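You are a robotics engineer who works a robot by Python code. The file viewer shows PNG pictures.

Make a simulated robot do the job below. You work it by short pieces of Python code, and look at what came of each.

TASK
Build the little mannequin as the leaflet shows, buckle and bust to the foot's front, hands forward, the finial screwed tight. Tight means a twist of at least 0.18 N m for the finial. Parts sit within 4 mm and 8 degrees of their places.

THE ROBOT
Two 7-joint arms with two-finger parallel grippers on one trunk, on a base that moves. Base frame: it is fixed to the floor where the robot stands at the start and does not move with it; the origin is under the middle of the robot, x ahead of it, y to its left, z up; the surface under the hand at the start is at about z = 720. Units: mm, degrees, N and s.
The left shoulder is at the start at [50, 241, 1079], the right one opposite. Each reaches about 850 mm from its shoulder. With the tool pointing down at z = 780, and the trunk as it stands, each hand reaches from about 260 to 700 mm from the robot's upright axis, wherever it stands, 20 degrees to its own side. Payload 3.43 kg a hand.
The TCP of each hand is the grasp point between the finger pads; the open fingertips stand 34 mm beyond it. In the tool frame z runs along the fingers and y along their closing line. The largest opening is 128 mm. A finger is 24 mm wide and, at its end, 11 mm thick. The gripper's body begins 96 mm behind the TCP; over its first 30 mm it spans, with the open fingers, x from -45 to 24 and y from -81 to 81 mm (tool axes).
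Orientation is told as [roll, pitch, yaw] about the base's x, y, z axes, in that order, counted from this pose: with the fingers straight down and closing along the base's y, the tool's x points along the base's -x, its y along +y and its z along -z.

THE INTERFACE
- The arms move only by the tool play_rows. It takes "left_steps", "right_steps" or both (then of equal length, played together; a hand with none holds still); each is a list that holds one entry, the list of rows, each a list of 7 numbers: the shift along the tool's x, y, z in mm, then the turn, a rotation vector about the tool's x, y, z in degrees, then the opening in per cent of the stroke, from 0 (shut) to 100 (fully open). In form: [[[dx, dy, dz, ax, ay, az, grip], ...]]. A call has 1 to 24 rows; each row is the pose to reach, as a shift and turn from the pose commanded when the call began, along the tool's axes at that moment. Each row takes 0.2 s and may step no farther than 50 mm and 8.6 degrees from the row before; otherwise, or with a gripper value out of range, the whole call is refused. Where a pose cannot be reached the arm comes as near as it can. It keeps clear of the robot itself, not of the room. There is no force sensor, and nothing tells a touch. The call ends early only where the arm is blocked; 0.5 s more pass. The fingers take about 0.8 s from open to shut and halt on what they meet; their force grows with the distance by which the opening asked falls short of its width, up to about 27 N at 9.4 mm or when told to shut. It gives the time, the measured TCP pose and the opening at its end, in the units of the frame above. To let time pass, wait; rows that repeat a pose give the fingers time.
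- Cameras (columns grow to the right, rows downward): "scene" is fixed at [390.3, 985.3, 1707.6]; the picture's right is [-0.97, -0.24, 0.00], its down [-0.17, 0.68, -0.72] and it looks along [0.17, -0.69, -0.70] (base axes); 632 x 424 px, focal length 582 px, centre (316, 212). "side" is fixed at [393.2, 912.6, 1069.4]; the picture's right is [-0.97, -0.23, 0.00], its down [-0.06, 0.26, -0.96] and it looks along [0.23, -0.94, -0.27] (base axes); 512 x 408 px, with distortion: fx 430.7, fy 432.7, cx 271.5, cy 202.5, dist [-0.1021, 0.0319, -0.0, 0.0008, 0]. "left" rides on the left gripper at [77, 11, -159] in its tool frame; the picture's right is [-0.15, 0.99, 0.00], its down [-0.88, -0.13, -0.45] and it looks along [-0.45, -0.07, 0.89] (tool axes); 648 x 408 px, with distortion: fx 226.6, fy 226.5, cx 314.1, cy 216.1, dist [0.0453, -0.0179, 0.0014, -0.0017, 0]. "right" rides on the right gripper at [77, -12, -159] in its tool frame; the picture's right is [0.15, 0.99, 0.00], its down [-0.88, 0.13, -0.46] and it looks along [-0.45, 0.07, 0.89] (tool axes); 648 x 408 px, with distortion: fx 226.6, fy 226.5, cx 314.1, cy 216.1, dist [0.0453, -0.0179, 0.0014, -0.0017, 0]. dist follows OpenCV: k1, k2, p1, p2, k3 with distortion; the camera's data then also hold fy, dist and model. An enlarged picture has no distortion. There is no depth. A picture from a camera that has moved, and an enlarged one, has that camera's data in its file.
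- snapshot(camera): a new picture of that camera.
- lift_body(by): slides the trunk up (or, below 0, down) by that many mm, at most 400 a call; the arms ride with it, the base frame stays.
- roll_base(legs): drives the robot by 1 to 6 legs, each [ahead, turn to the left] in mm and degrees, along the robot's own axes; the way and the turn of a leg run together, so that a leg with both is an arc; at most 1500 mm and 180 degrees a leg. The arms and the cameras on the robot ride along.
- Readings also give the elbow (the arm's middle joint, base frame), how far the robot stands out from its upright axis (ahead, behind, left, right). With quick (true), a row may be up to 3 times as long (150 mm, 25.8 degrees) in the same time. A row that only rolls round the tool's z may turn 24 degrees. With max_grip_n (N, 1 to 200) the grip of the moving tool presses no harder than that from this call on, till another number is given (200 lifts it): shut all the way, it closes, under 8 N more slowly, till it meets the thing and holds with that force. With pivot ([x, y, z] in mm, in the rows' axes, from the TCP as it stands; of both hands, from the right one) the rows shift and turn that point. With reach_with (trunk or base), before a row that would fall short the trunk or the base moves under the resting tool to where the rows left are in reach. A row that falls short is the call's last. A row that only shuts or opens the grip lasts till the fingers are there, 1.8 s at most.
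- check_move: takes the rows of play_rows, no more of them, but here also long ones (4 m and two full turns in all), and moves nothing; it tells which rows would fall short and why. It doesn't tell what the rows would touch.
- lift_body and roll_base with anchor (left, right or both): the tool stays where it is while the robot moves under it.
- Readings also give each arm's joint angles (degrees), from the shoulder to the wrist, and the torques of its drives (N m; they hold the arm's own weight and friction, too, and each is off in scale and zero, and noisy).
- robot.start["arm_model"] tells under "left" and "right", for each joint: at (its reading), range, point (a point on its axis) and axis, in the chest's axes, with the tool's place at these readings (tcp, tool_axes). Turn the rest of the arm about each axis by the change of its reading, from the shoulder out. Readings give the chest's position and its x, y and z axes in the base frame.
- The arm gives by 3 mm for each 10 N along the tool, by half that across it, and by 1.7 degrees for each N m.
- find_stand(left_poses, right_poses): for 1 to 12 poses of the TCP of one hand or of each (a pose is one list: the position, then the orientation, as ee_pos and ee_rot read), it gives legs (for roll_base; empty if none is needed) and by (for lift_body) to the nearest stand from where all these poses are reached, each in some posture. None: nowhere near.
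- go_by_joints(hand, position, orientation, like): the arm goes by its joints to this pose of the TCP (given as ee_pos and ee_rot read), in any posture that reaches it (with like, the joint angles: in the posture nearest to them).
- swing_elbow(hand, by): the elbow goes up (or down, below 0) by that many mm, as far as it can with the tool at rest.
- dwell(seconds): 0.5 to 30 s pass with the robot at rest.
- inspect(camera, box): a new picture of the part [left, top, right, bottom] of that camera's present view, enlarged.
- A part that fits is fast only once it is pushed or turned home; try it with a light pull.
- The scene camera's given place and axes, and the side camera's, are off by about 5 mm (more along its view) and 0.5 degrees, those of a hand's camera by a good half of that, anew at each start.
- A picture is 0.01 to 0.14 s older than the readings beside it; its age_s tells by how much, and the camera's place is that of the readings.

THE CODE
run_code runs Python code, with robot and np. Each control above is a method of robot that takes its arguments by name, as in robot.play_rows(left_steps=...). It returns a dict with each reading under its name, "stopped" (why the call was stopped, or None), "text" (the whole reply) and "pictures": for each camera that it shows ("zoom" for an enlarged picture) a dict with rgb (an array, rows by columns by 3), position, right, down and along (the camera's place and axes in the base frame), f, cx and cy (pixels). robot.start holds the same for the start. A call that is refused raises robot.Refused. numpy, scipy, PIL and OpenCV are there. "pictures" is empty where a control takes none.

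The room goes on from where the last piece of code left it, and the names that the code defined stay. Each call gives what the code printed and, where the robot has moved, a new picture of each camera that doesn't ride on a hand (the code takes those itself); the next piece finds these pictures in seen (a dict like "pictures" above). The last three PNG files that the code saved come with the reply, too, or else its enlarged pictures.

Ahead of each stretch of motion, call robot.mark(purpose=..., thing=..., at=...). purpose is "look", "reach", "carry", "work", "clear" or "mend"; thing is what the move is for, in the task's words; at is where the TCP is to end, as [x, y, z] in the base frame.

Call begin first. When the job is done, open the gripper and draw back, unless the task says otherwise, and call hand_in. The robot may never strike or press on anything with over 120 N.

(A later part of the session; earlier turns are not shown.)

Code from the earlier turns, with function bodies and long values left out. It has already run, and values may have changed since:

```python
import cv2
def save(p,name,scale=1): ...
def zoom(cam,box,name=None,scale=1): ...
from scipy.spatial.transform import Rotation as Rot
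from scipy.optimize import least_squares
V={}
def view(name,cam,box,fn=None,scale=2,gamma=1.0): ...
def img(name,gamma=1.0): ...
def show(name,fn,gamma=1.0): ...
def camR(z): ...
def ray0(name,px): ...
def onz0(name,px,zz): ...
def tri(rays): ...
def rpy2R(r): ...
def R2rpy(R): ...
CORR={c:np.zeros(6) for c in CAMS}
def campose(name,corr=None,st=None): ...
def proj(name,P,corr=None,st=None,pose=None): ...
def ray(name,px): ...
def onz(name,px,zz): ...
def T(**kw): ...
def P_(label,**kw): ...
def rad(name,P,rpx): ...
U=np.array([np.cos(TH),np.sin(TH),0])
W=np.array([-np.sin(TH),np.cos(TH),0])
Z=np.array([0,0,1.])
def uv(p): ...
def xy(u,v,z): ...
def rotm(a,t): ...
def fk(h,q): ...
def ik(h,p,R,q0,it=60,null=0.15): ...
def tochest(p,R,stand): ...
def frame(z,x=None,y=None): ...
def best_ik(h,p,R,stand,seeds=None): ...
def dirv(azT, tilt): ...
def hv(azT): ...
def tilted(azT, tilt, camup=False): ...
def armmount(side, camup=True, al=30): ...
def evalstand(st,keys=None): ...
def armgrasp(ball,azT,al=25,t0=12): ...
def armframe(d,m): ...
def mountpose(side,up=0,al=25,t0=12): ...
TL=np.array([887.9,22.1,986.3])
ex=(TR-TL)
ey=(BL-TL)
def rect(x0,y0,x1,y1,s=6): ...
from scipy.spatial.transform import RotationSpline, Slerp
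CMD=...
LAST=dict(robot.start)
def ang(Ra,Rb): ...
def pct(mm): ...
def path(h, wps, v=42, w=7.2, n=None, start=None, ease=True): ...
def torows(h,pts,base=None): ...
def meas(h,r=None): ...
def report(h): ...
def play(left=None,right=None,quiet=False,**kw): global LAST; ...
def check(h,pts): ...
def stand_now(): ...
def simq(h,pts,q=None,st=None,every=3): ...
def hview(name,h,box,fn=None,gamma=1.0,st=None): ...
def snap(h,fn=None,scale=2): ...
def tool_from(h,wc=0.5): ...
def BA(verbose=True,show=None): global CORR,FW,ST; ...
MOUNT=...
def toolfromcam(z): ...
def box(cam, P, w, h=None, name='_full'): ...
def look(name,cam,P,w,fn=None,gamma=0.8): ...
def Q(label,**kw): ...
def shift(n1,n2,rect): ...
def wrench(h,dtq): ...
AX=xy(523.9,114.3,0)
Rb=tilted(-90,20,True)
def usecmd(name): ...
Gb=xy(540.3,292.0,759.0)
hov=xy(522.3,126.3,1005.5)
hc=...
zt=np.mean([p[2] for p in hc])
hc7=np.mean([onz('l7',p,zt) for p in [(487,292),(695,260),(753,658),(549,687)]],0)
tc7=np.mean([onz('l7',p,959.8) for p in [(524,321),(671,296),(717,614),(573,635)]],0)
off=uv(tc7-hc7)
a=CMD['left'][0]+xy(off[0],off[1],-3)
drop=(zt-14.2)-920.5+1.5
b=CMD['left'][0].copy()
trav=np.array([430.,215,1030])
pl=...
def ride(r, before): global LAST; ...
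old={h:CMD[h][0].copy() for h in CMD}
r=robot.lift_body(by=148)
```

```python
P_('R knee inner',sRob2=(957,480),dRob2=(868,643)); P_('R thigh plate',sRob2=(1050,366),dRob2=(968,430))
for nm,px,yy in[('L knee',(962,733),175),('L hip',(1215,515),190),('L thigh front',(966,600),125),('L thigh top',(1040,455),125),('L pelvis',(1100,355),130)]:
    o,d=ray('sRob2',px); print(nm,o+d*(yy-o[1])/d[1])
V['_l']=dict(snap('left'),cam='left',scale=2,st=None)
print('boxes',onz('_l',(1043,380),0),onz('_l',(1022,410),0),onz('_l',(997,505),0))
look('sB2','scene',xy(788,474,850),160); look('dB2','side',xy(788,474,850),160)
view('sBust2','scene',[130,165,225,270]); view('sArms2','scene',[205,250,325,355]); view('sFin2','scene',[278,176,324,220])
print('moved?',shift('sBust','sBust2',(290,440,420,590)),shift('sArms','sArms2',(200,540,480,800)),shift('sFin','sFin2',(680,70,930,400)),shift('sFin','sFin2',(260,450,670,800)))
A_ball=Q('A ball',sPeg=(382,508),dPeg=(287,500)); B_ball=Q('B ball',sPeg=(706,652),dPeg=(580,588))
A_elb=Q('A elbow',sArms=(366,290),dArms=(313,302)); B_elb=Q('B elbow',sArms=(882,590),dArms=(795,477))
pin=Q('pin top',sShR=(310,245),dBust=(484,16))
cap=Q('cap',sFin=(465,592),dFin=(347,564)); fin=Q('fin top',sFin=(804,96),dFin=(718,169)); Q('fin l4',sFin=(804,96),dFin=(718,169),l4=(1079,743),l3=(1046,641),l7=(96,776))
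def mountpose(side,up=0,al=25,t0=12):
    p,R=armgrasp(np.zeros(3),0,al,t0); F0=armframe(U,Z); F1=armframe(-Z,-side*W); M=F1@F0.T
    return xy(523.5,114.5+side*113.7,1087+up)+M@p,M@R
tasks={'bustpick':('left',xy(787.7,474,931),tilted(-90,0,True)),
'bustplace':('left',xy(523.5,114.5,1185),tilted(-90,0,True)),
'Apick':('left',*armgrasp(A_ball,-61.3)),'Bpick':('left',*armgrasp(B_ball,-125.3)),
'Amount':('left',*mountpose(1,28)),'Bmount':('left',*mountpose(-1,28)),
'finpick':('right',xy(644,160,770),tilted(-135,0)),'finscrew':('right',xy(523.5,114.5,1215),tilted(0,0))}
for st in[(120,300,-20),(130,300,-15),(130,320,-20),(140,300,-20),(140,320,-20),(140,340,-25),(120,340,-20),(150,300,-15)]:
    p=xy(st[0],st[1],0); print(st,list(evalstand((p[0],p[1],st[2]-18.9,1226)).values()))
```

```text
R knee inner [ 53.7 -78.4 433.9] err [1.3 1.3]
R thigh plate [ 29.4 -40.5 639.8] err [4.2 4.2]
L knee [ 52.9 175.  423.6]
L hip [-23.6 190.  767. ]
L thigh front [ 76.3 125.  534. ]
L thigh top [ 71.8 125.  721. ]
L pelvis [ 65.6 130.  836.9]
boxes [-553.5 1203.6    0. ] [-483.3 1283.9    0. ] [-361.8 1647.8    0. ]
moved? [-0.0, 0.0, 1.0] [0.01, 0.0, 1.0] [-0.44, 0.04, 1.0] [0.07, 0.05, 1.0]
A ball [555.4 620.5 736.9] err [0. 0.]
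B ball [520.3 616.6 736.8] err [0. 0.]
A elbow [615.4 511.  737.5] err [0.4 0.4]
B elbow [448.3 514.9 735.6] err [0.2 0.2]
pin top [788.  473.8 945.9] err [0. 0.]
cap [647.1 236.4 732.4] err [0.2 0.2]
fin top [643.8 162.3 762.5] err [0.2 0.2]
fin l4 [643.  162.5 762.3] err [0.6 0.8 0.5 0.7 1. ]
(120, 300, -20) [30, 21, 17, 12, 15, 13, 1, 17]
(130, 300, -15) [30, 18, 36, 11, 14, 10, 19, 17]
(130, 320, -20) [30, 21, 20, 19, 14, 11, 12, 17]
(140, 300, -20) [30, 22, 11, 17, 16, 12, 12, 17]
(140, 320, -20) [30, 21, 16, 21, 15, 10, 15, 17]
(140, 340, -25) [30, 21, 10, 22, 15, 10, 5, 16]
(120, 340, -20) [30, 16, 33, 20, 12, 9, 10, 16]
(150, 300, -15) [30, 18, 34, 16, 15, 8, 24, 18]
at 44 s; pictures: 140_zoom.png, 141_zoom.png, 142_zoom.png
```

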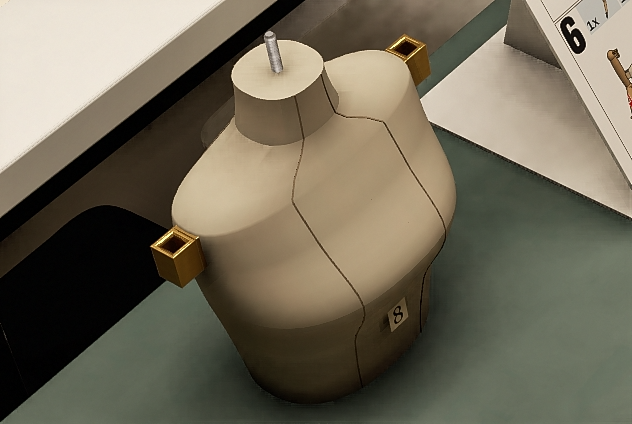

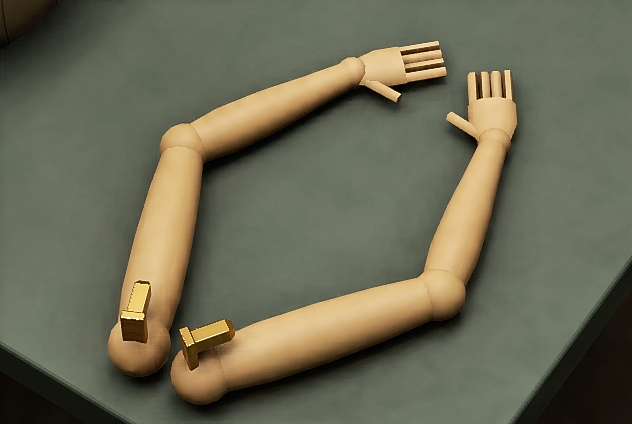

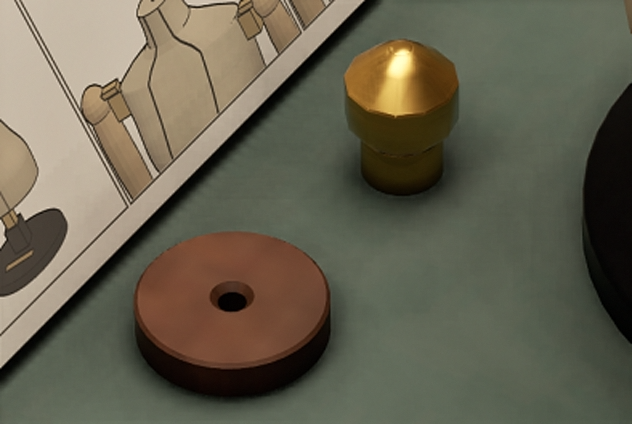

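```python
tgt=xy(150,310,0); hd=-35.9; a=62.
th=np.radians(a-hd); cd=np.radians((a+hd)/2)
s1,c=np.linalg.solve(np.array([[np.cos(np.radians(a)),np.cos(cd)],[np.sin(np.radians(a)),np.sin(cd)]]),tgt[:2])
legs=[[0,a],[float(s1),0],[float(c*(th/2)/np.sin(th/2)),hd-a]]; print(legs)
robot.mark(purpose='reach',thing='finial and bust (drive into reach)',at=[897,193,931])
r=robot.roll_base(legs=legs); ride(r,None); print(r['text'])
print(uv(np.array([*r['robot x, y, heading'][:2],0])))
snap('left','a.png'); snap('right','b.png')
```

```text
[[0, 62.0], [243.5384707022908, 0], [148.84329713357894, -97.9]]
left meas [ 623.3  395.6 1177.5] cam [ 624.5  395.4 1179. ] rot [0.3, 0.0, 36.0] [ 0.2 -0.  36. ]
right meas [ 473.7    0.8 1187.4] cam [ 473.6    0.9 1187.5] rot [-0.1, 0.0, -89.3] [ -0.1  -0.1 -89.3]
None [242.5, 247.9, -35.7] [243.3, 245.5, 1225.7] [-397.0, 4.0] [498.0, 280.0, 511.0, 515.0]
clock: 52.6
left_ee_pos: [717.8, 172.4, 1177.5]
left_ee_rot: [0.3, 0.0, 36.0]
left_opening: 80.5
left_joint angles: [121.3, 45.1, -96.5, 99.6, -65.2, 102.0, -52.9]
left_joint torques: [12.17, -1.34, 5.78, -3.3, -0.05, -0.03, 0.03]
left_elbow: [704.5, 463.4, 1345.7]
right_ee_pos: [448.4, -152.7, 1187.4]
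right_ee_rot: [-0.1, 0.0, -89.3]
right_opening: 57.9
right_joint angles: [118.2, 46.6, -87.9, 105.7, -64.5, 106.0, -63.0]
right_joint torques: [8.34, -2.68, 7.32, -2.19, -0.03, -0.05, -0.09]
right_elbow: [187.0, -267.9, 1333.4]
trunk travel left (down, up): [-397.0, 4.0]
robot x, y, heading: [242.5, 247.9, -35.7]
stands out: [498.0, 280.0, 511.0, 515.0]
chest position: [243.3, 245.5, 1225.7]
chest axes: [[0.8156, -0.5787, -0.0002], [0.5787, 0.8156, 0.0001], [0.0001, -0.0002, 1.0]]
[149.1 313.1   0. ]
at 53 s; pictures: scene, side, a.png, b.png
```

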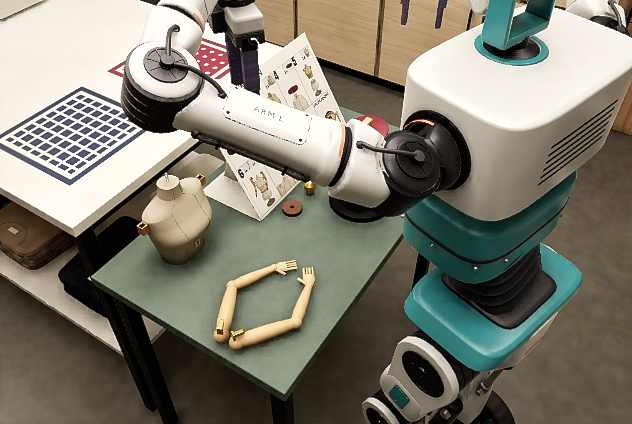

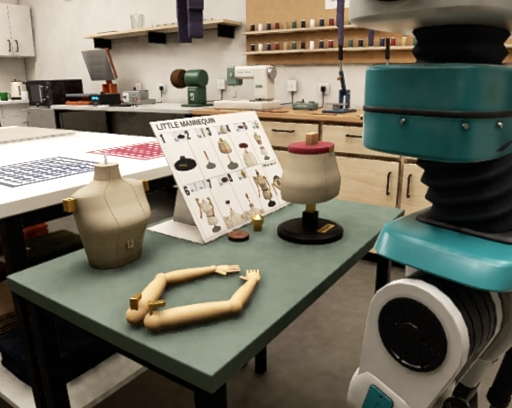

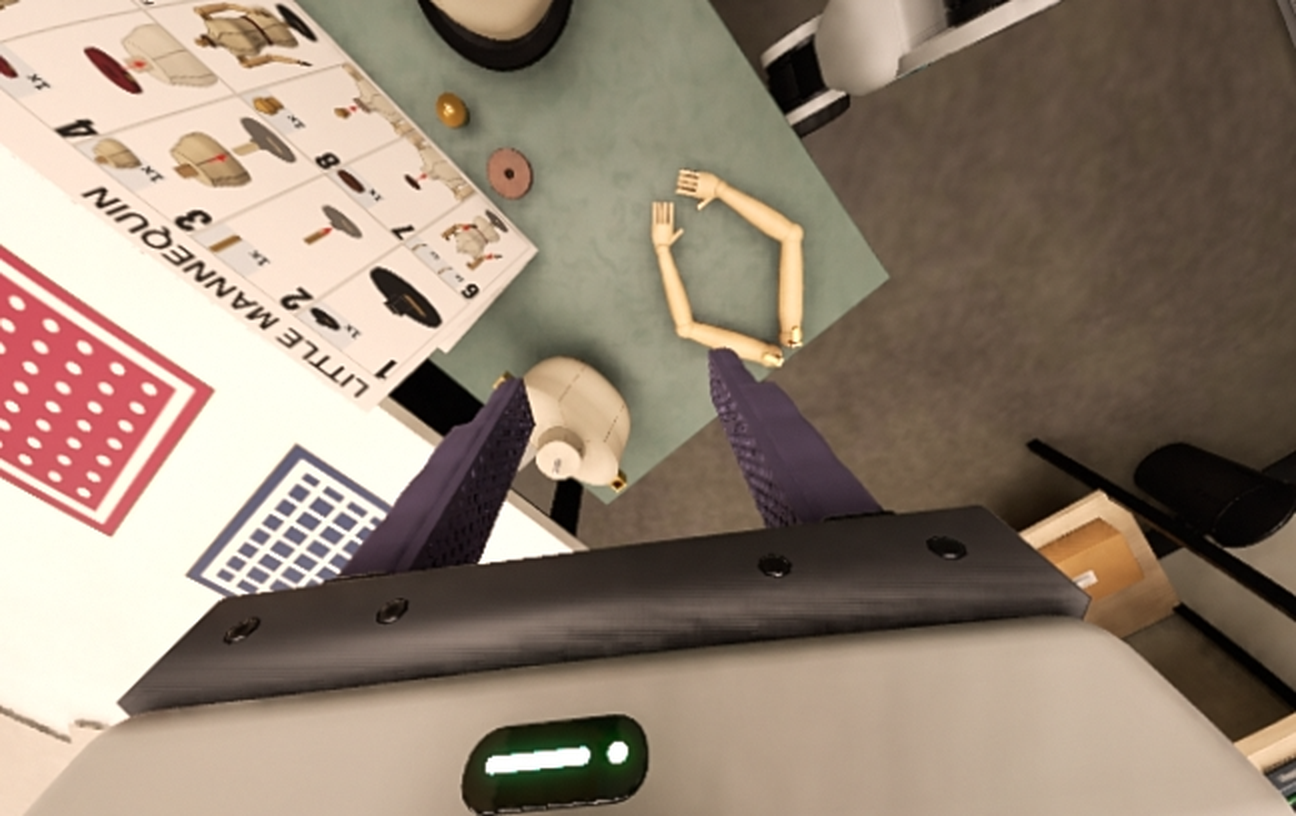

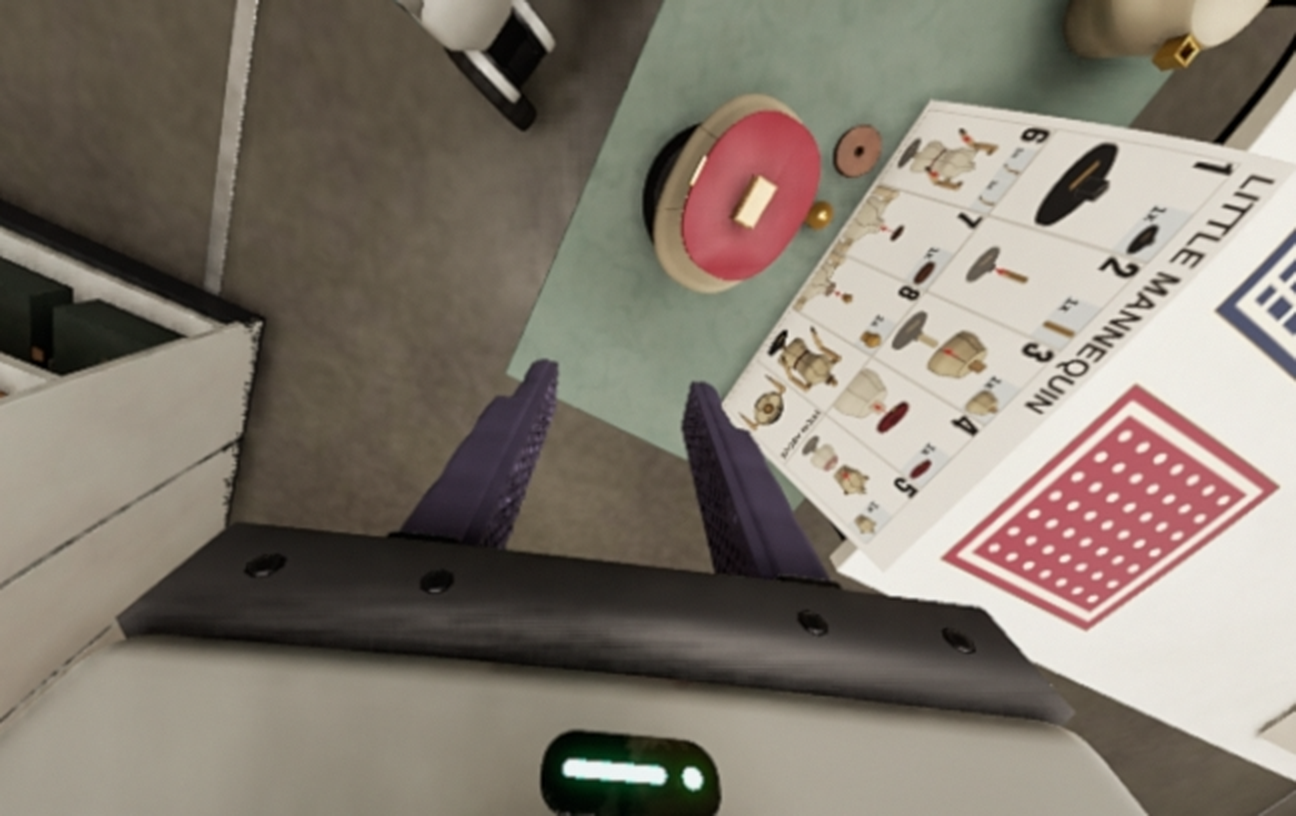

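```python
def gripper_pts(op=50,h='right'):
    P=[]
    def bx(x0,x1,y0,y1,z0,z1,s=6):
        g=np.stack(np.meshgrid(*[np.linspace(a,b,max(2,int((b-a)/s)+1)) for a,b in((x0,x1),(y0,y1),(z0,z1))]),-1).reshape(-1,3); P.append(g)
    for sg in(-1,1):
        y=sorted([sg*op/2,sg*(op/2+12)]); bx(-12,12,*y,5,34,4)
        y=sorted([sg*op/2,sg*(op/2+17)]); bx(-12,12,*y,-96,5,4)
    bx(-24,24,-81,81,-150,-96); bx(-45,-24,-28,28,-160,-96); bx(-35,35,-35,35,-200,-150); bx(-48,48,-48,48,-280,-200,12)
    cy=11 if h=='left' else -11
    bx(58,100,cy-20,cy+20,-195,-148)
    return np.vstack(P)
def body_pts(bust=False):
    prof=[(815,80,59),(830,84,62),(860,84,62),(880,76,57),(920,60,45),(921,61,47),(934,61,47)]
    if bust: prof+=[(980,65,50),(1020,78,62),(1050,80,56),(1086,79,32),(1107,25,25),(1136,22.5,22.5)]
    prof=np.array(prof,float); P=[]; t=np.linspace(0,2*np.pi,120,endpoint=False)
    for z in np.arange(815,prof[-1,0]+0.1,2.):
        a=np.interp(z,prof[:,0],prof[:,1]); b=np.interp(z,prof[:,0],prof[:,2]); e=2/2.3 if z<1100 else 1
        P.append(np.outer(523.5+b*np.sign(np.cos(t))*np.abs(np.cos(t))**e,U)+np.outer(114.5+a*np.sign(np.sin(t))*np.abs(np.sin(t))**e,W)+z*Z)
    top=prof[-1,0]
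    for z in np.arange(top,top+26,2.):
        for du,dv in([(-3,0),(3,0),(0,3),(0,-3)] if bust else [(-8,-16),(8,-16),(8,16),(-8,16)]): P.append(xy(523.5+du,114.5+dv,z)[None])
    return np.vstack(P)
from scipy.spatial import cKDTree
g=np.linspace(0,1,90); LEAF=(TL+np.array([2.5,0.5,0])+g[:,None,None]*ex+g[None,:,None]*ey).reshape(-1,3)
tH=cKDTree(body_pts()); tL=cKDTree(LEAF)
def clear(tree,pts,G): return min(tree.query(p+G@R.T)[0].min() for p,R,_ in pts)
Gp=gripper_pts(44)
for az in(-135,-150,-160,-170,-180,-195):
    R=tilted(az,0); pts=[(xy(643.3,162.4,z),R,0) for z in(767,790,820,860,900)]
    print(az,round(clear(tH,pts,Gp)),round(clear(tL,pts,Gp)))
vs=[onz('l4',p,750.4) for p in[(1076,631),(1119,634),(1152,651),(1167,672),(1032,642),(995,666),(971,692)]]
vs=np.array([uv(v) for v in vs]); 
s=least_squares(lambda c:np.hypot(vs[:,0]-c[0],vs[:,1]-c[1])-c[2],[643,162,14]); print(s.x,np.degrees(np.arctan2(vs[:,1]-s.x[1],vs[:,0]-s.x[0]))%30)
```

```text
-135 10 13
-150 13 17
-160 17 21
-170 18 26
-180 14 31
-195 10 24
[646.  163.3  14.5] [27.5  0.4 23.8 21.5 22.1 23.6 26.9]
at 53 s; pictures: none, as the robot has not moved
```

```python
Rf=tilted(-171,0); F0=xy(643.3,162.4,0)
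R1=CMD['right'][1]
pr=path('right',[(xy(630,150,1040),Slerp([0,1],Rot.from_matrix([R1,Rf]))(0.92).as_matrix(),pct(48)),(F0+Z*960,Rf,pct(46)),(F0+Z*812,Rf,pct(46))],v=40,w=7.5)
print(len(pr),clear(tH,pr,Gp),clear(tL,pr,Gp)); simq('right',pr,every=4)
Rn=tilted(-90,0,True)
pl=path('left',[(xy(780,470,1030),None if False else Slerp([0,1],Rot.from_matrix([CMD['left'][1],Rn]))(0.9).as_matrix(),pct(76)),(xy(788,474,978),Rn,pct(76))],n=14)
simq('left',pl,every=5); check('right',pr)
robot.mark(purpose='reach',thing='finial (right hand), bust (left hand)',at=(F0+Z*765).tolist())
play(left=pl,right=pr)
look('r6','right',F0+Z*745,150,'a.png',0.8); look('l9','left',xy(788,474,890),270,'b.png',0.9); look('d15','side',F0+Z*790,110,'c.png',0.8)
```

```text
20 29.745494366736985 47.95367667799008
0 [120.  44. -91. 103. -64. 104. -61.] err 0.0 margin 11
4 [120.  30. -98.  92. -64.  96. -32.] err 0.0 margin 19
8 [ 114.   18. -101.   83.  -67.   90.   -3.] err 0.0 margin 25
12 [ 107.    9. -105.   74.  -71.   83.   26.] err 0.0 margin 32
16 [  89.    4. -109.   66.  -82.   72.   35.] err 0.0 margin 27
19 [  78.    1. -108.   58.  -90.   69.   32.] err 0.0 margin 24
0 [122.  45. -99.  98. -65. 101. -54.] err 0.0 margin 14
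5 [ 115.   46. -104.   83.  -73.   96.  -57.] err 0.0 margin 19
10 [ 102.   45. -104.   71.  -80.   88.  -51.] err 0.0 margin 27
13 [  96.   44. -103.   69.  -83.   83.  -49.] err 0.0 margin 32
every row is in reach
left uv [786.8 475.2 979.2] meas-cmd(uvz) [-1.2  1.2  1.2] rot [0.0, 0.2, -0.1] open 77.1 q [99.0, 43.8, -107.8, 70.0, -79.8, 81.6, -49.2] tq [15.03, -1.14, 5.72, -2.02, -0.07, 0.01, 0.0] elbow [732.3, 438.2, 1254.7]
right uv [641.3 164.3 812.6] meas-cmd(uvz) [-2.   1.9  0.6] rot [0.05, 0.31, -0.2] open 46.4 q [83.3, 0.2, -116.6, 59.6, -81.8, 63.8, 33.6] tq [11.97, -0.26, 6.22, -1.09, -0.21, -0.15, -0.08] elbow [405.2, -142.2, 1179.4]
clock 56.9 chest [243.8, 246.0, 1224.3]
at 57 s; pictures: scene, side, a.png, b.png, c.png
```

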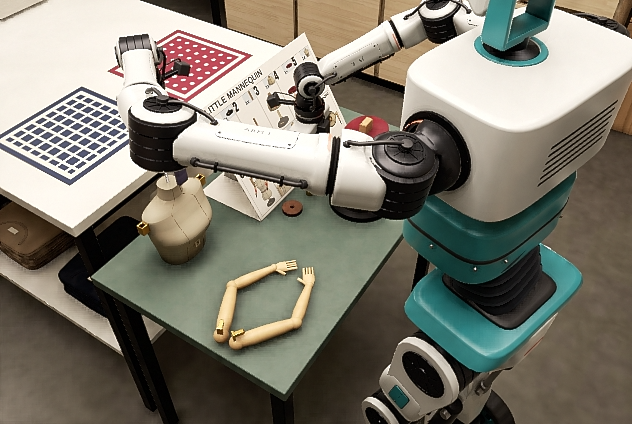

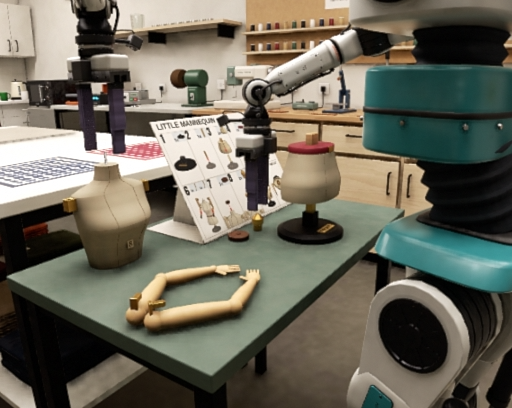

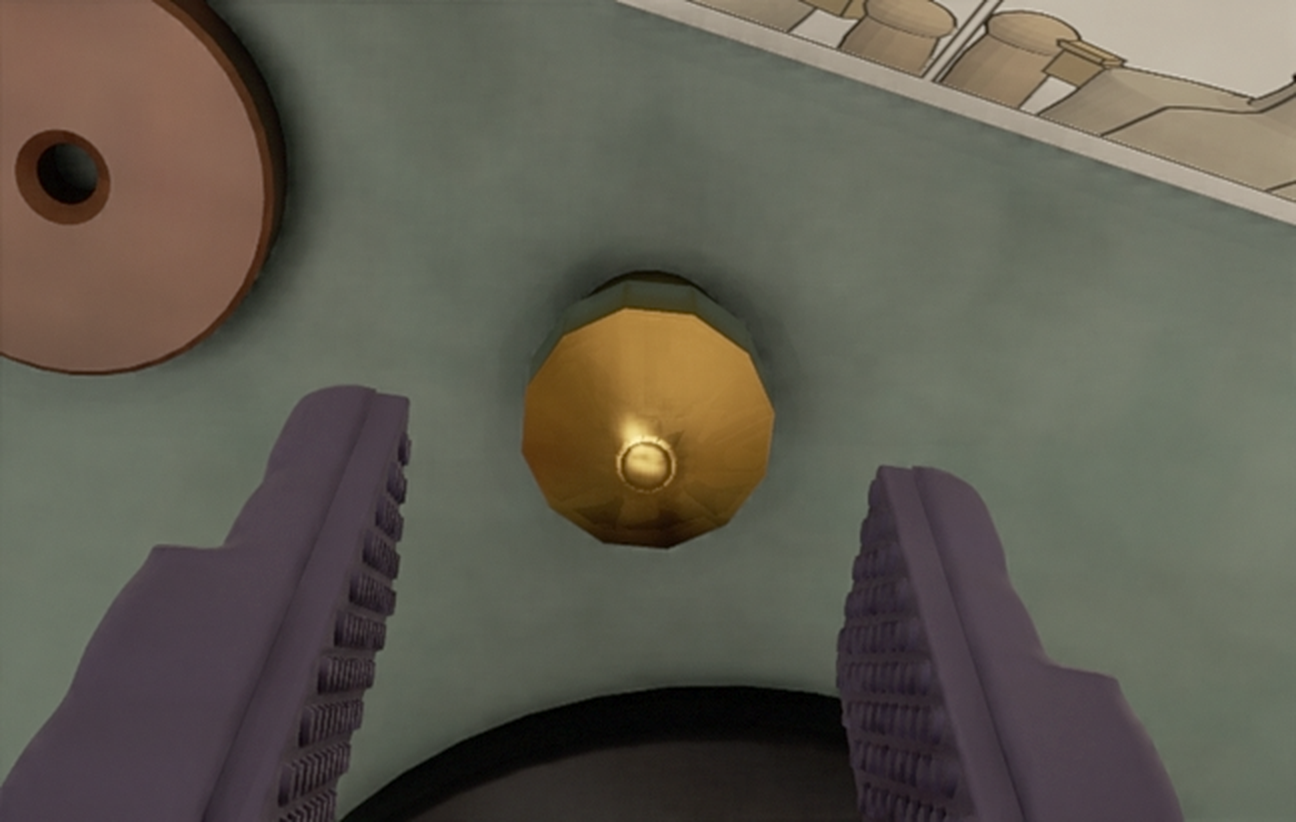

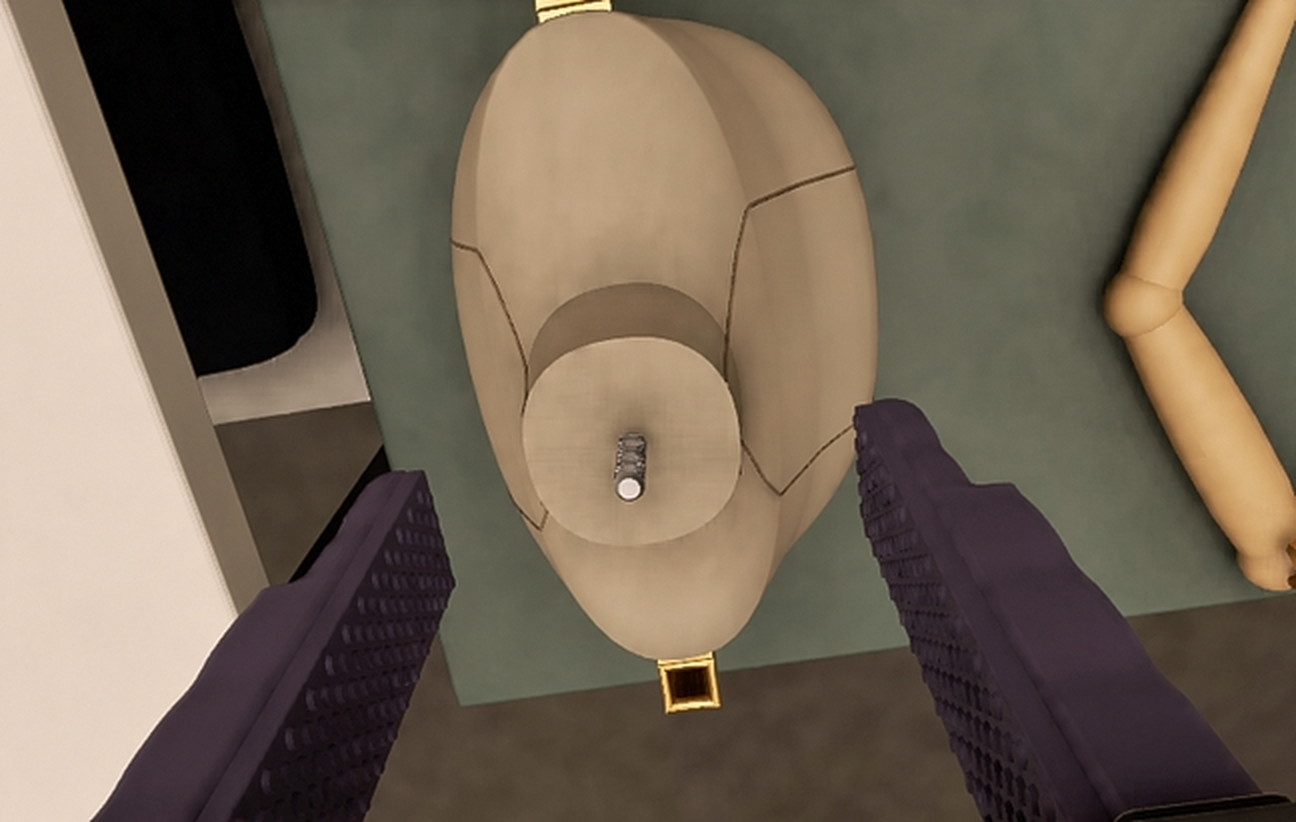

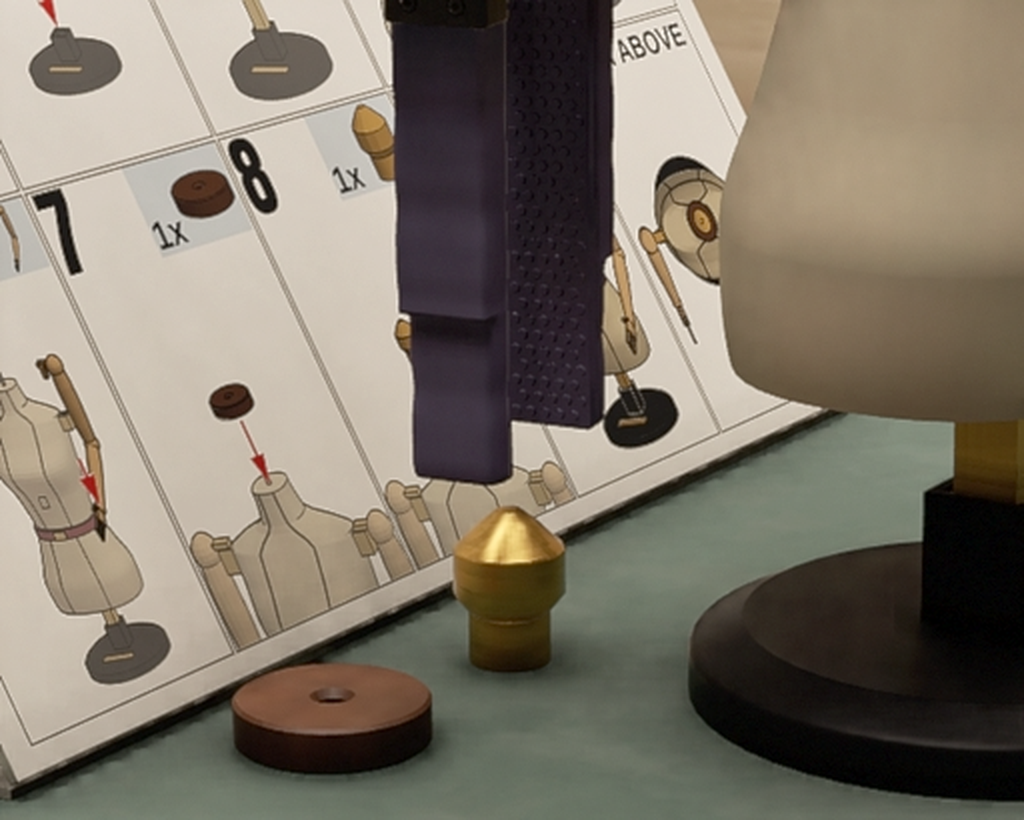

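```python
def toolray(name,px):
    z=V[name]; s=z['scale']; t,Rm=MOUNT[z['cam']]; c=CORR[z['cam']]
    o=t+Rm@c[3:]; R=Rm@Rot.from_rotvec(np.radians(c[:3])).as_matrix()
    d=R@np.array([(px[0]/s-z['cx'])/z['f'],(px[1]/s-z['cy'])/z['f'],1.0]); return o,d/np.linalg.norm(d)
def toolz(name,px,zz):
    o,d=toolray(name,px); return o+d*(zz-o[2])/d[2]
def toolproj(name,P):
    z=V[name]; t,Rm=MOUNT[z['cam']]; c=CORR[z['cam']]
    return proj(name,P,pose=(t+Rm@c[3:],Rm@Rot.from_rotvec(np.radians(c[:3])).as_matrix()))
for n in('r6','l9'): print(n,uv(toolfromcam(V[n])[0]),uv(V[n]['cmd'][0]))
print('fin in tool',toolz('r6',(646,464),812.3-762.5)); Q('fin',r6=(646,464),dFin=(718,169),sFin=(804,96))
vs=np.array([toolz('r6',p,812.3-751.5) for p in[(629,308),(694,313),(748,354),(775,415),(767,477),(728,526),(669,548),(605,542),(550,505),(523,450),(526,387),(563,334)]])
print(vs.mean(0),np.hypot(*(vs-vs.mean(0))[:,:2].T),np.degrees(np.arctan2(*(vs-vs.mean(0))[:,[1,0]].T))%30)
print('pin in tool',toolz('l9',(629,488),978.5-945.9),'base',toolz('l9',(632,443),978.5-922)); Q('pin',l9=(629,488),sShR=(310,245),dBust=(484,16))
print('socket L',[uv(onz('l9',p,871.5)) for p in[(661,659),(715,654),(720,707),(667,713)]])
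print('A elbow',uv(onz('l9',(1143,304),737)))
```

```text
r6 [640.5 162.5 811.7] [643.3 162.4 812. ]
l9 [787.2 474.5 978.4] [788. 474. 978.]
fin in tool [ 2.4  1.2 49.8]
fin [643.6 162.2 762.6] err [0.6 0.4 0.1]
[ 2.3  1.4 60.8] [14.9 15.1 14.8 14.9 15.1 15.1 14.8 14.8 14.8 14.8 15.1 15.2] [13.2 11.7 12.2 13.6 13.3 12.7 11.9 12.  13.4 12.7 12.5 11.9]
pin in tool [ 2.9 -2.9 32.6] base [ 3.3 -2.9 56.5]
pin [789.9 472.3 944.9] err [0.4 0.7 0.7]
socket L [array([796.3, 550.7, 871.5]), array([781.4, 551.4, 871.5]), array([782.3, 568.7, 871.5]), array([797.4, 568.3, 871.5])]
A elbow [615.7 510.1 737. ]
at 57 s; pictures: none, as the robot has not moved
```

```python
def rel(h,d,rv=(0,0,0)):
    p,R=CMD[h]; return p+R@np.array(d,float), R@Rot.from_rotvec(np.radians(rv)).as_matrix()
pa,Rf2=rel('right',(2.35,1.3,10),(0,0,-2.5)); pb,_=rel('right',(2.35,1.3,47))
pr=path('right',[(pa,Rf2),(pb,Rf2,pct(42))],n=5); pr+=[(pb,Rf2,0.)]
qa,_=rel('left',(3.0,-2.9,12)); qb,_=rel('left',(3.0,-2.9,46.5))
pl=path('left',[(qa,None),(qb,None,pct(68))],n=5); pl+=[(qb,Rn,0.)]
robot.mark(purpose='reach',thing='finial (right hand), bust (left hand)',at=pb.tolist())
play(left=pl,right=pr)
hview('r7','right',[255,150,375,230],'a.png',0.8); hview('l10','left',[140,30,480,290],'b.png',0.9); look('d16','side',xy(789,473,900),90,'c.png',0.8)
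```

```text
left uv [792.  472.6 931.9] meas-cmd(uvz) [1.1 1.6 0.4] rot [0.1, 0.2, -0.1] open 46.4 q [93.9, 42.2, -108.3, 67.5, -81.1, 76.9, -49.8] tq [15.57, -0.33, 5.91, -2.05, -0.18, -0.12, 0.03] elbow [733.9, 431.6, 1232.8]
right uv [645.8 161.3 766.1] meas-cmd(uvz) [-0.  -0.2  1.1] rot [0.12, -0.08, 0.2] open 28.8 q [76.8, -2.8, -117.6, 50.9, -83.1, 60.7, 26.9] tq [11.63, -1.02, 5.66, -1.13, -0.15, -0.04, -0.07] elbow [408.2, -128.5, 1144.8]
clock 59.5 chest [243.7, 246.0, 1224.2]
at 60 s; pictures: scene, side, a.png, b.png, c.png
```

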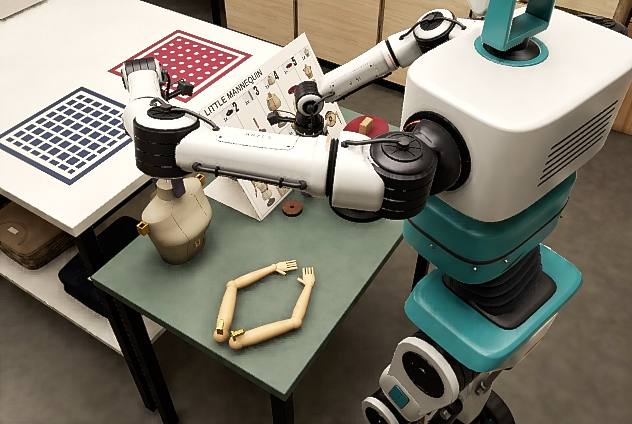

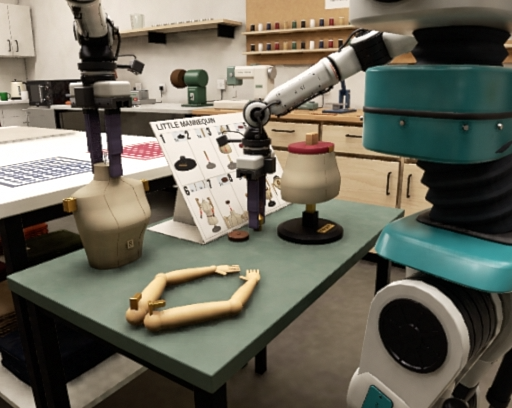

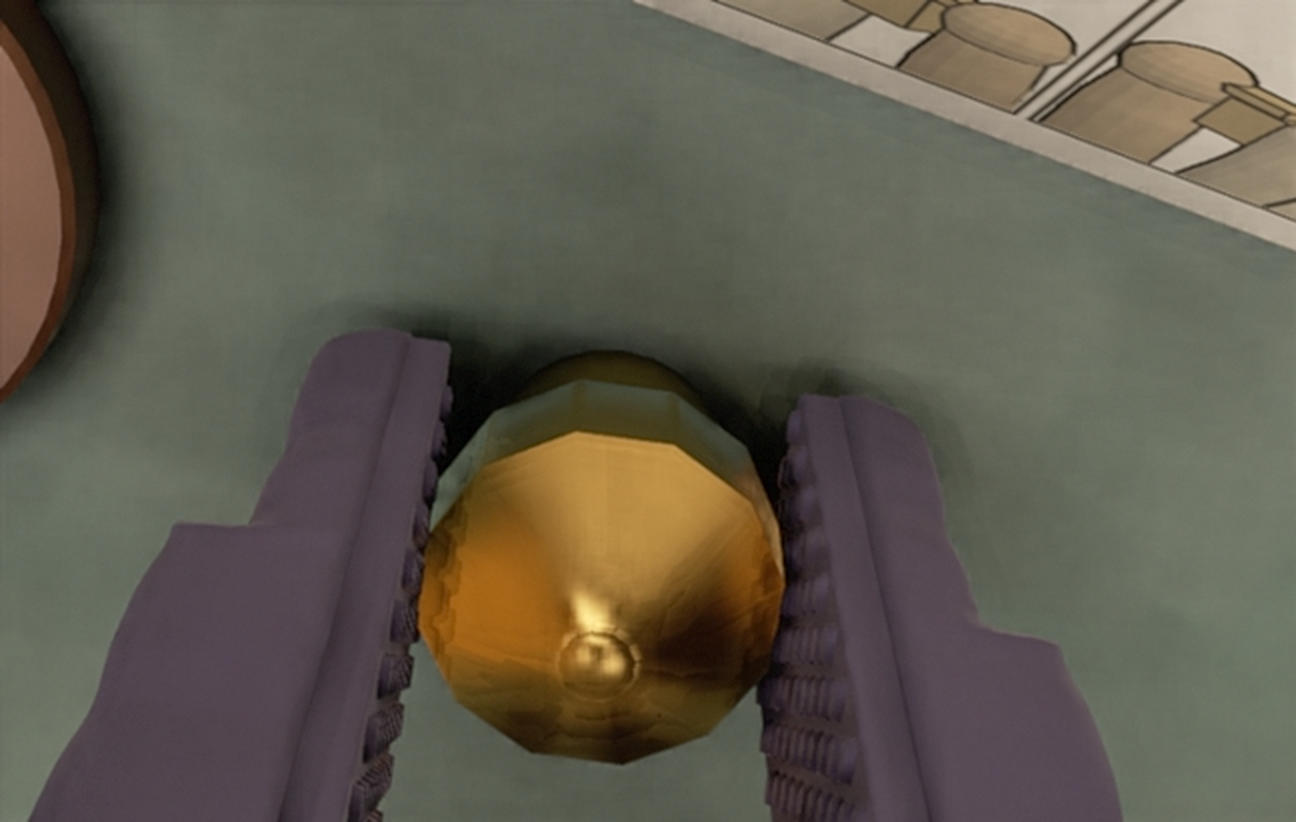

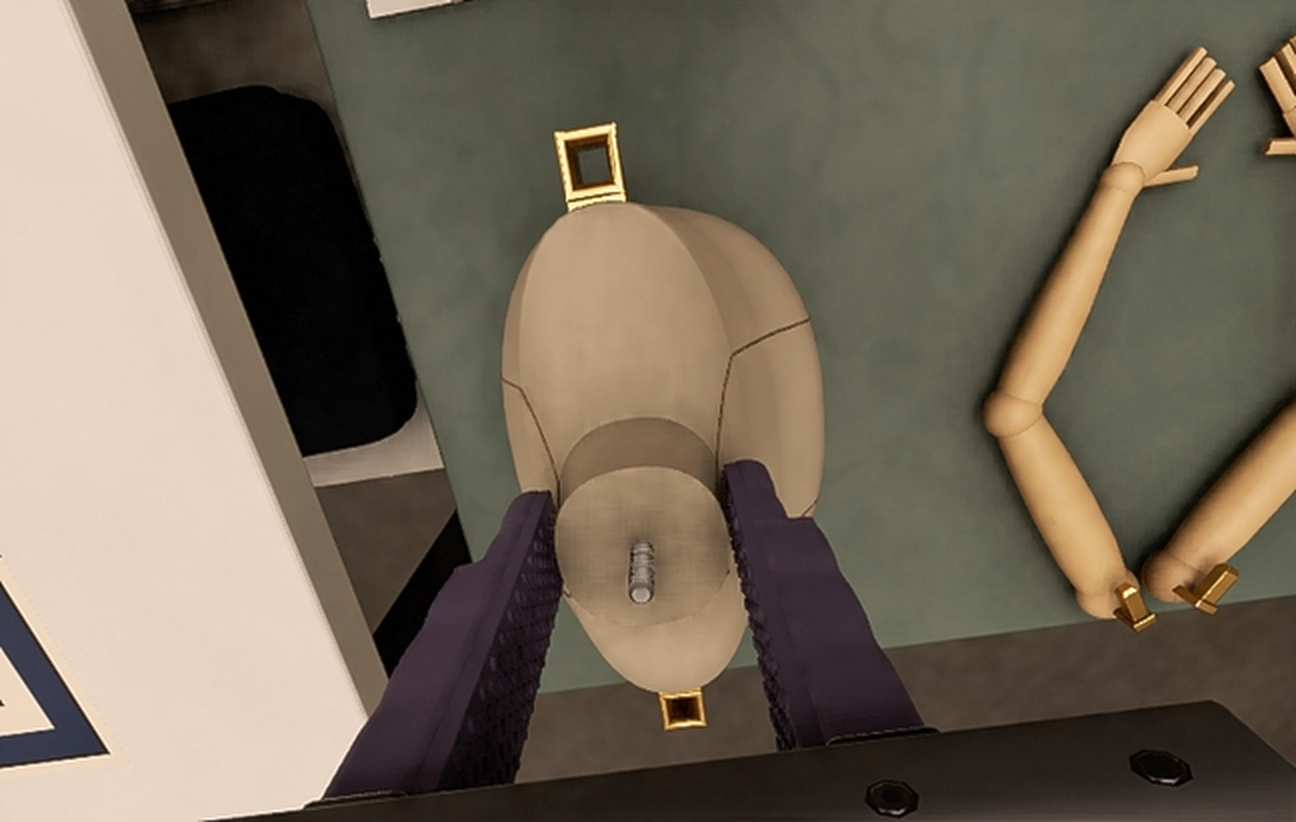

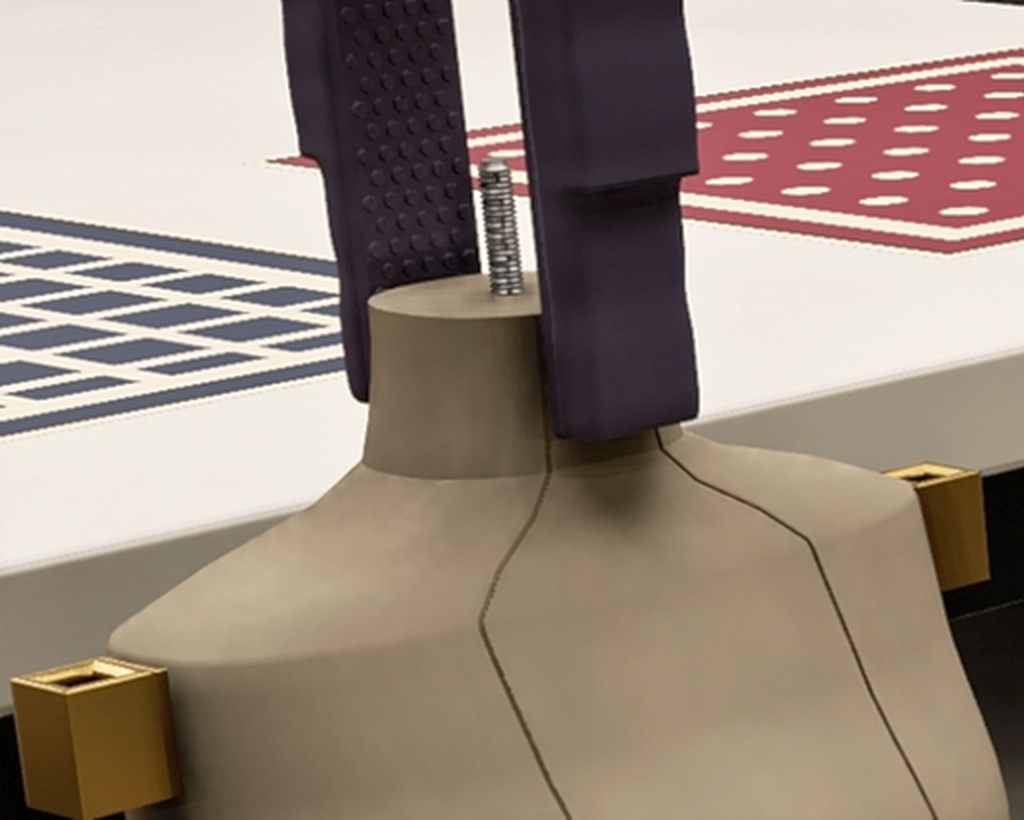

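```python
print('fin top in tool',toolz('r7',(598,663),3.0))
vs=np.array([toolz('r7',p,14.0) for p in[(577,432),(677,446),(752,501),(785,587),(707,734),(623,764),(530,752),(456,699),(419,613),(428,529),(486,461)]])
s=least_squares(lambda c:np.hypot(vs[:,0]-c[0],vs[:,1]-c[1])-c[2],[0,0,14]); print(s.x)
Rw=tilted(75,38); Pw=xy(345,-60,1205)
F1=CMD['right'][0].copy()
pr=path('right',[(F1+Z*130,Rf2),(F1+xy(-3,-5,240),tilted(-160,0)),(xy(530,60,1110),tilted(-60,0)),(xy(410,-35,1180),tilted(35,14)),(Pw,Rw)],v=46,w=8.2)
print(len(pr),clear(tH,pr,Gp),clear(tL,pr,Gp)); simq('right',pr,every=4)
```

```text
fin top in tool [-1.2 -0.1  3. ]
[-1.2 -0.1 14.9]
37 24.88144524238484 31.456424168906974
0 [  78.   -2. -115.   53.  -85.   64.   27.] err 0.0 margin 21
4 [  96.    6. -105.   69.  -79.   79.   28.] err 0.0 margin 29
8 [ 104.   11. -101.   75.  -74.   86.    1.] err 0.0 margin 29
12 [108.  20. -99.  86. -73.  89. -29.] err 0.0 margin 26
16 [111.  31. -97.  98. -71.  92. -60.] err 0.0 margin 23
20 [115.  41. -95. 108. -71.  93. -91.] err 0.0 margin 22
24 [ 118.   54.  -91.  117.  -70.   95. -125.] err 0.0 margin 20
28 [ 114.   67.  -80.  122.  -66.   99. -161.] err 0.0 margin 11
30 [  75.   63.  -30.  123.  -69.  115. -172.] err 5.3 margin 0
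31 [  65.   61.  -16.  122.  -67.  115. -172.] err 56.7 margin 0
32 [  58.   58.   -5.  120.  -64.  115. -172.] err 108.7 margin 0
33 [  54.   54.    3.  117.  -60.  115. -172.] err 160.5 margin 0
34 [  53.   50.    9.  113.  -56.  115. -172.] err 210.9 margin 0
35 [  53.   47.   13.  110.  -52.  115. -172.] err 244.8 margin 0
36 [  53.   46.   14.  108.  -51.  115. -172.] err 258.8 margin 0
at 60 s; pictures: none, as the robot has not moved
```

```python
def fullpx(h,p,R,P):
    t,Rm=MOUNT[h]; q=(np.asarray(P)-(p+R@t))@(R@Rm)
    K=np.array([[226.6,0,314.1],[0,226.5,216.1],[0,0,1]])
    return cv2.projectPoints(q.reshape(-1,3),np.zeros(3),np.zeros(3),K,np.array([0.0453,-0.0179,0.0014,-0.0017,0]))[0].reshape(-1,2)*2
KP=np.array([xy(523.5,114.5,1160),xy(523.5,26,1086),xy(523.5,203,1086),xy(523.5,114.5,945)])
st=stand_now()
for pos in[(380,-70,1200),(420,-110,1200),(400,-90,1230)]:
  for azt,tl,roll in[(10,35,0),(20,35,0),(40,35,-25),(55,35,-40),(20,45,0),(45,45,-30)]:
    R=tilted(azt,tl)@Rot.from_rotvec([0,0,-np.radians(roll)]).as_matrix(); p=xy(*pos)
    q,e,mg,pp=ik('right',*tochest(p,R,st),[110,50,-90,110,-70,90,-130])
    print(pos,(azt,tl,roll),q.round(0),round(e),fullpx('right',p,R,KP).round(0).tolist())
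```

```text
(380, -70, 1200) (10, 35, 0) [ 120.   94.  -74.  137.  -69.   89. -158.] 0 [[804.0, 511.0], [701.0, 406.0], [882.0, 449.0], [783.0, 306.0]]
(380, -70, 1200) (20, 35, 0) [ 116.   95.  -73.  133.  -65.   87. -171.] 0 [[752.0, 515.0], [664.0, 408.0], [821.0, 462.0], [743.0, 319.0]]
(380, -70, 1200) (40, 35, -25) [ 111.   94.  -72.  125.  -56.   88. -171.] 0 [[739.0, 491.0], [633.0, 407.0], [785.0, 426.0], [683.0, 307.0]]
(380, -70, 1200) (55, 35, -40) [ 106.   90.  -71.  118.  -51.   92. -172.] 4 [[719.0, 495.0], [607.0, 423.0], [752.0, 429.0], [640.0, 324.0]]
(380, -70, 1200) (20, 45, 0) [ 156.  105. -109.  137.  -68.   86. -172.] 7 [[754.0, 473.0], [671.0, 365.0], [828.0, 417.0], [758.0, 262.0]]
(380, -70, 1200) (45, 45, -30) [ 160.  102. -120.  124.  -55.   88. -172.] 10 [[716.0, 446.0], [608.0, 371.0], [755.0, 375.0], [648.0, 256.0]]
(420, -110, 1200) (10, 35, 0) [ 116.   90.  -77.  127.  -74.   86. -165.] 0 [[887.0, 505.0], [771.0, 393.0], [959.0, 440.0], [845.0, 289.0]]
(420, -110, 1200) (20, 35, 0) [ 130.   91.  -93.  123.  -69.   86. -172.] 33 [[827.0, 514.0], [733.0, 401.0], [887.0, 458.0], [800.0, 310.0]]
(420, -110, 1200) (40, 35, -25) [  44.   76.   -2.  114.  -67.  101. -172.] 0 [[806.0, 473.0], [697.0, 386.0], [843.0, 409.0], [734.0, 288.0]]
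(420, -110, 1200) (55, 35, -40) [  55.   74.  -13.  106.  -63.  105. -172.] 0 [[781.0, 469.0], [668.0, 395.0], [803.0, 407.0], [688.0, 302.0]]
(420, -110, 1200) (20, 45, 0) [ 165.  102. -125.  127.  -73.   83. -172.] 42 [[828.0, 475.0], [742.0, 361.0], [895.0, 415.0], [821.0, 254.0]]
(420, -110, 1200) (45, 45, -30) [ 164.   95. -132.  113.  -55.   85. -172.] 56 [[779.0, 425.0], [672.0, 346.0], [810.0, 356.0], [701.0, 233.0]]
(400, -90, 1230) (10, 35, 0) [ 119.   88.  -72.  128.  -69.   92. -160.] 0 [[838.0, 472.0], [733.0, 369.0], [912.0, 415.0], [810.0, 276.0]]
(400, -90, 1230) (20, 35, 0) [ 105.   89.  -60.  124.  -65.   91. -172.] 6 [[785.0, 480.0], [698.0, 374.0], [848.0, 433.0], [769.0, 293.0]]
(400, -90, 1230) (40, 35, -25) [ 104.   88.  -63.  116.  -56.   93. -172.] 0 [[761.0, 450.0], [657.0, 368.0], [803.0, 393.0], [701.0, 278.0]]
(400, -90, 1230) (55, 35, -40) [  88.   83.  -48.  109.  -53.   99. -171.] 0 [[735.0, 453.0], [626.0, 382.0], [764.0, 396.0], [655.0, 295.0]]
(400, -90, 1230) (20, 45, 0) [ 158.   99. -111.  129.  -67.   85. -172.] 19 [[790.0, 440.0], [707.0, 330.0], [859.0, 387.0], [789.0, 233.0]]
(400, -90, 1230) (45, 45, -30) [ 158.   94. -119.  115.  -52.   87. -172.] 27 [[735.0, 405.0], [630.0, 328.0], [772.0, 341.0], [666.0, 222.0]]
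at 60 s; pictures: none, as the robot has not moved
```

```python
Rw=tilted(-8,35); Pw=xy(430,-115,1215)
pr=path('right',[(F1+Z*130,Rf2),(F1+xy(-3,-5,240),tilted(-160,0)),(xy(540,40,1120),tilted(-75,0)),(Pw,Rw)],v=46,w=8.2)
print(len(pr),clear(tH,pr,Gp),clear(tL,pr,Gp)); simq('right',pr,every=5)
B0=CMD['left'][0].copy()
bp=body_pts(True); bp=bp[bp[:,2]>934][::7]; bp=np.vstack([bp,[xy(523.5+du,114.5+s*97,z) for du in(-8,8) for s in(-1,1) for z in(1064,1086)]])
bp=(bp-xy(523.5,114.5,934.5)+np.array([B0[0],B0[1],720])-B0)@Rn
hovB=xy(523.8,114.0,931.5+248)
pl=path('left',[(B0+xy(-4,0,50),None),(xy(700,440,1100),None),(xy(590,290,1183),None),(hovB,None)],v=32)
print(len(pl),'leaf',clear(tL,pl,bp),'hips',clear(tH,pl[:-2],bp),clear(tH,pl,bp)); simq('left',pl,every=5)
lag=len(pr)-len(pl)+1
pl2=[(B0,Rn,0.)]*lag+pl; Gl=np.vstack([gripper_pts(46,'left')[::5],bp])
print('between',[int(cKDTree(a[0]+Gl@a[1].T).query(b[0]+Gp[::5]@b[1].T)[0].min()) for a,b in zip(pl2,pr+pr[-1:])][::2])
```

```text
27 24.835644166701968 31.374495496712502
0 [  78.   -2. -115.   53.  -85.   64.   27.] err 0.0 margin 21
5 [ 100.    7. -103.   70.  -76.   82.   24.] err 0.0 margin 30
10 [ 107.   17. -100.   81.  -73.   88.  -14.] err 0.0 margin 27
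15 [113.  33. -98.  96. -70.  93. -54.] err 0.0 margin 22
20 [124.  53. -96. 118. -79.  94. -88.] err 0.0 margin 21
25 [ 129.   82.  -88.  129.  -82.   92. -138.] err 0.0 margin 15
26 [ 129.   84.  -88.  129.  -82.   91. -142.] err 0.0 margin 15
21 leaf 62.83106883800683 hips 15.274823978261535 15.274823978261535
0 [  95.   43. -107.   68.  -81.   79.  -49.] err 0.0 margin 36
5 [ 111.   48. -105.   85.  -76.   92.  -37.] err 0.0 margin 23
10 [ 123.   40. -103.   96.  -64.   96.  -18.] err 0.0 margin 19
15 [124.  18. -99.  89. -57.  93.  -3.] err 0.0 margin 22
20 [123.  -4. -98.  69. -55.  93.  -1.] err 0.0 margin 19
between [174, 167, 159, 173, 180, 180, 183, 189, 189, 172, 145, 130, 124, 112]
at 60 s; pictures: none, as the robot has not moved
```

```python
robot.mark(purpose='carry',thing='bust (left hand); finial held ready (right hand)',at=(hovB-Z*33).tolist())
# first stretch ends with the bust just lifted, so the grip can be checked on the way
k=lag+3
play(left=pl2[:k],right=pr[:k])
hview('l11','left',[140,30,480,290],'a.png',0.9)
print('in hand',shift('l10','l11',(550,120,630,210)),shift('l10','l11',(620,530,665,610)),shift('l10','l11',(700,310,815,380)))
ok=abs(LAST['left_opening']-46.4)<2.5 and abs(LAST['right_opening']-28.8)<1.5
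if ok:
    play(left=pl2[k:],right=pr[k:])
    hview('l12','left',[140,30,480,290],'a.png',0.9)
    print('in hand',shift('l10','l12',(550,120,630,210)),shift('l10','l12',(620,530,665,610)),shift('l10','l12',(700,310,815,380)))
    look('d17','side',AX+Z*1040,190,'b.png',0.8); snap('right','c.png')
```

```text
left uv [ 779.9  471.2 1003.2] meas-cmd(uvz) [-1.5  2.1  1. ] rot [0.1, 0.2, 0.0] open 46.4 q [101.0, 44.7, -106.0, 72.3, -80.0, 84.8, -47.5] tq [16.76, -1.32, 7.34, -2.41, 0.0, -0.06, -0.02] elbow [731.2, 444.8, 1265.1]
right uv [ 619.2  128.2 1063.3] meas-cmd(uvz) [1.5 0.5 1. ] rot [-0.22, 0.05, -0.2] open 28.8 q [107.6, 14.4, -102.0, 78.9, -72.0, 86.3, -5.7] tq [11.7, 0.37, 8.28, -1.81, 0.04, -0.04, -0.04] elbow [349.7, -196.0, 1312.8]
clock 62.0 chest [244.4, 245.4, 1225.2]
in hand [-0.03, -0.04, 1.0] [0.01, -0.05, 0.91] [-0.03, -0.01, 0.99]
left uv [ 522.   116.6 1179.6] meas-cmd(uvz) [-1.8  2.6  0.1] rot [0.1, 0.2, 0.0] open 46.4 q [120.7, -3.8, -93.9, 70.5, -58.9, 94.9, 1.0] tq [14.45, 4.98, 6.12, -4.2, -0.04, -0.02, 0.0] elbow [616.7, 228.7, 1380.6]
right uv [ 429.3 -114.3 1215.3] meas-cmd(uvz) [-0.7  0.7  0.3] rot [0.0, 0.0, -0.2] open 28.8 q [123.7, 84.7, -81.2, 130.0, -81.8, 92.6, -140.9] tq [4.42, -5.95, 6.16, -2.34, -0.7, -0.44, -0.05] elbow [-1.4, -253.0, 1256.8]
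clock 66.2 chest [244.3, 245.3, 1225.0]
in hand [-0.09, -0.0, 0.99] [0.02, -0.15, 0.72] [-0.18, -0.12, 0.97]
at 66 s; pictures: scene, side, a.png, b.png, c.png
```

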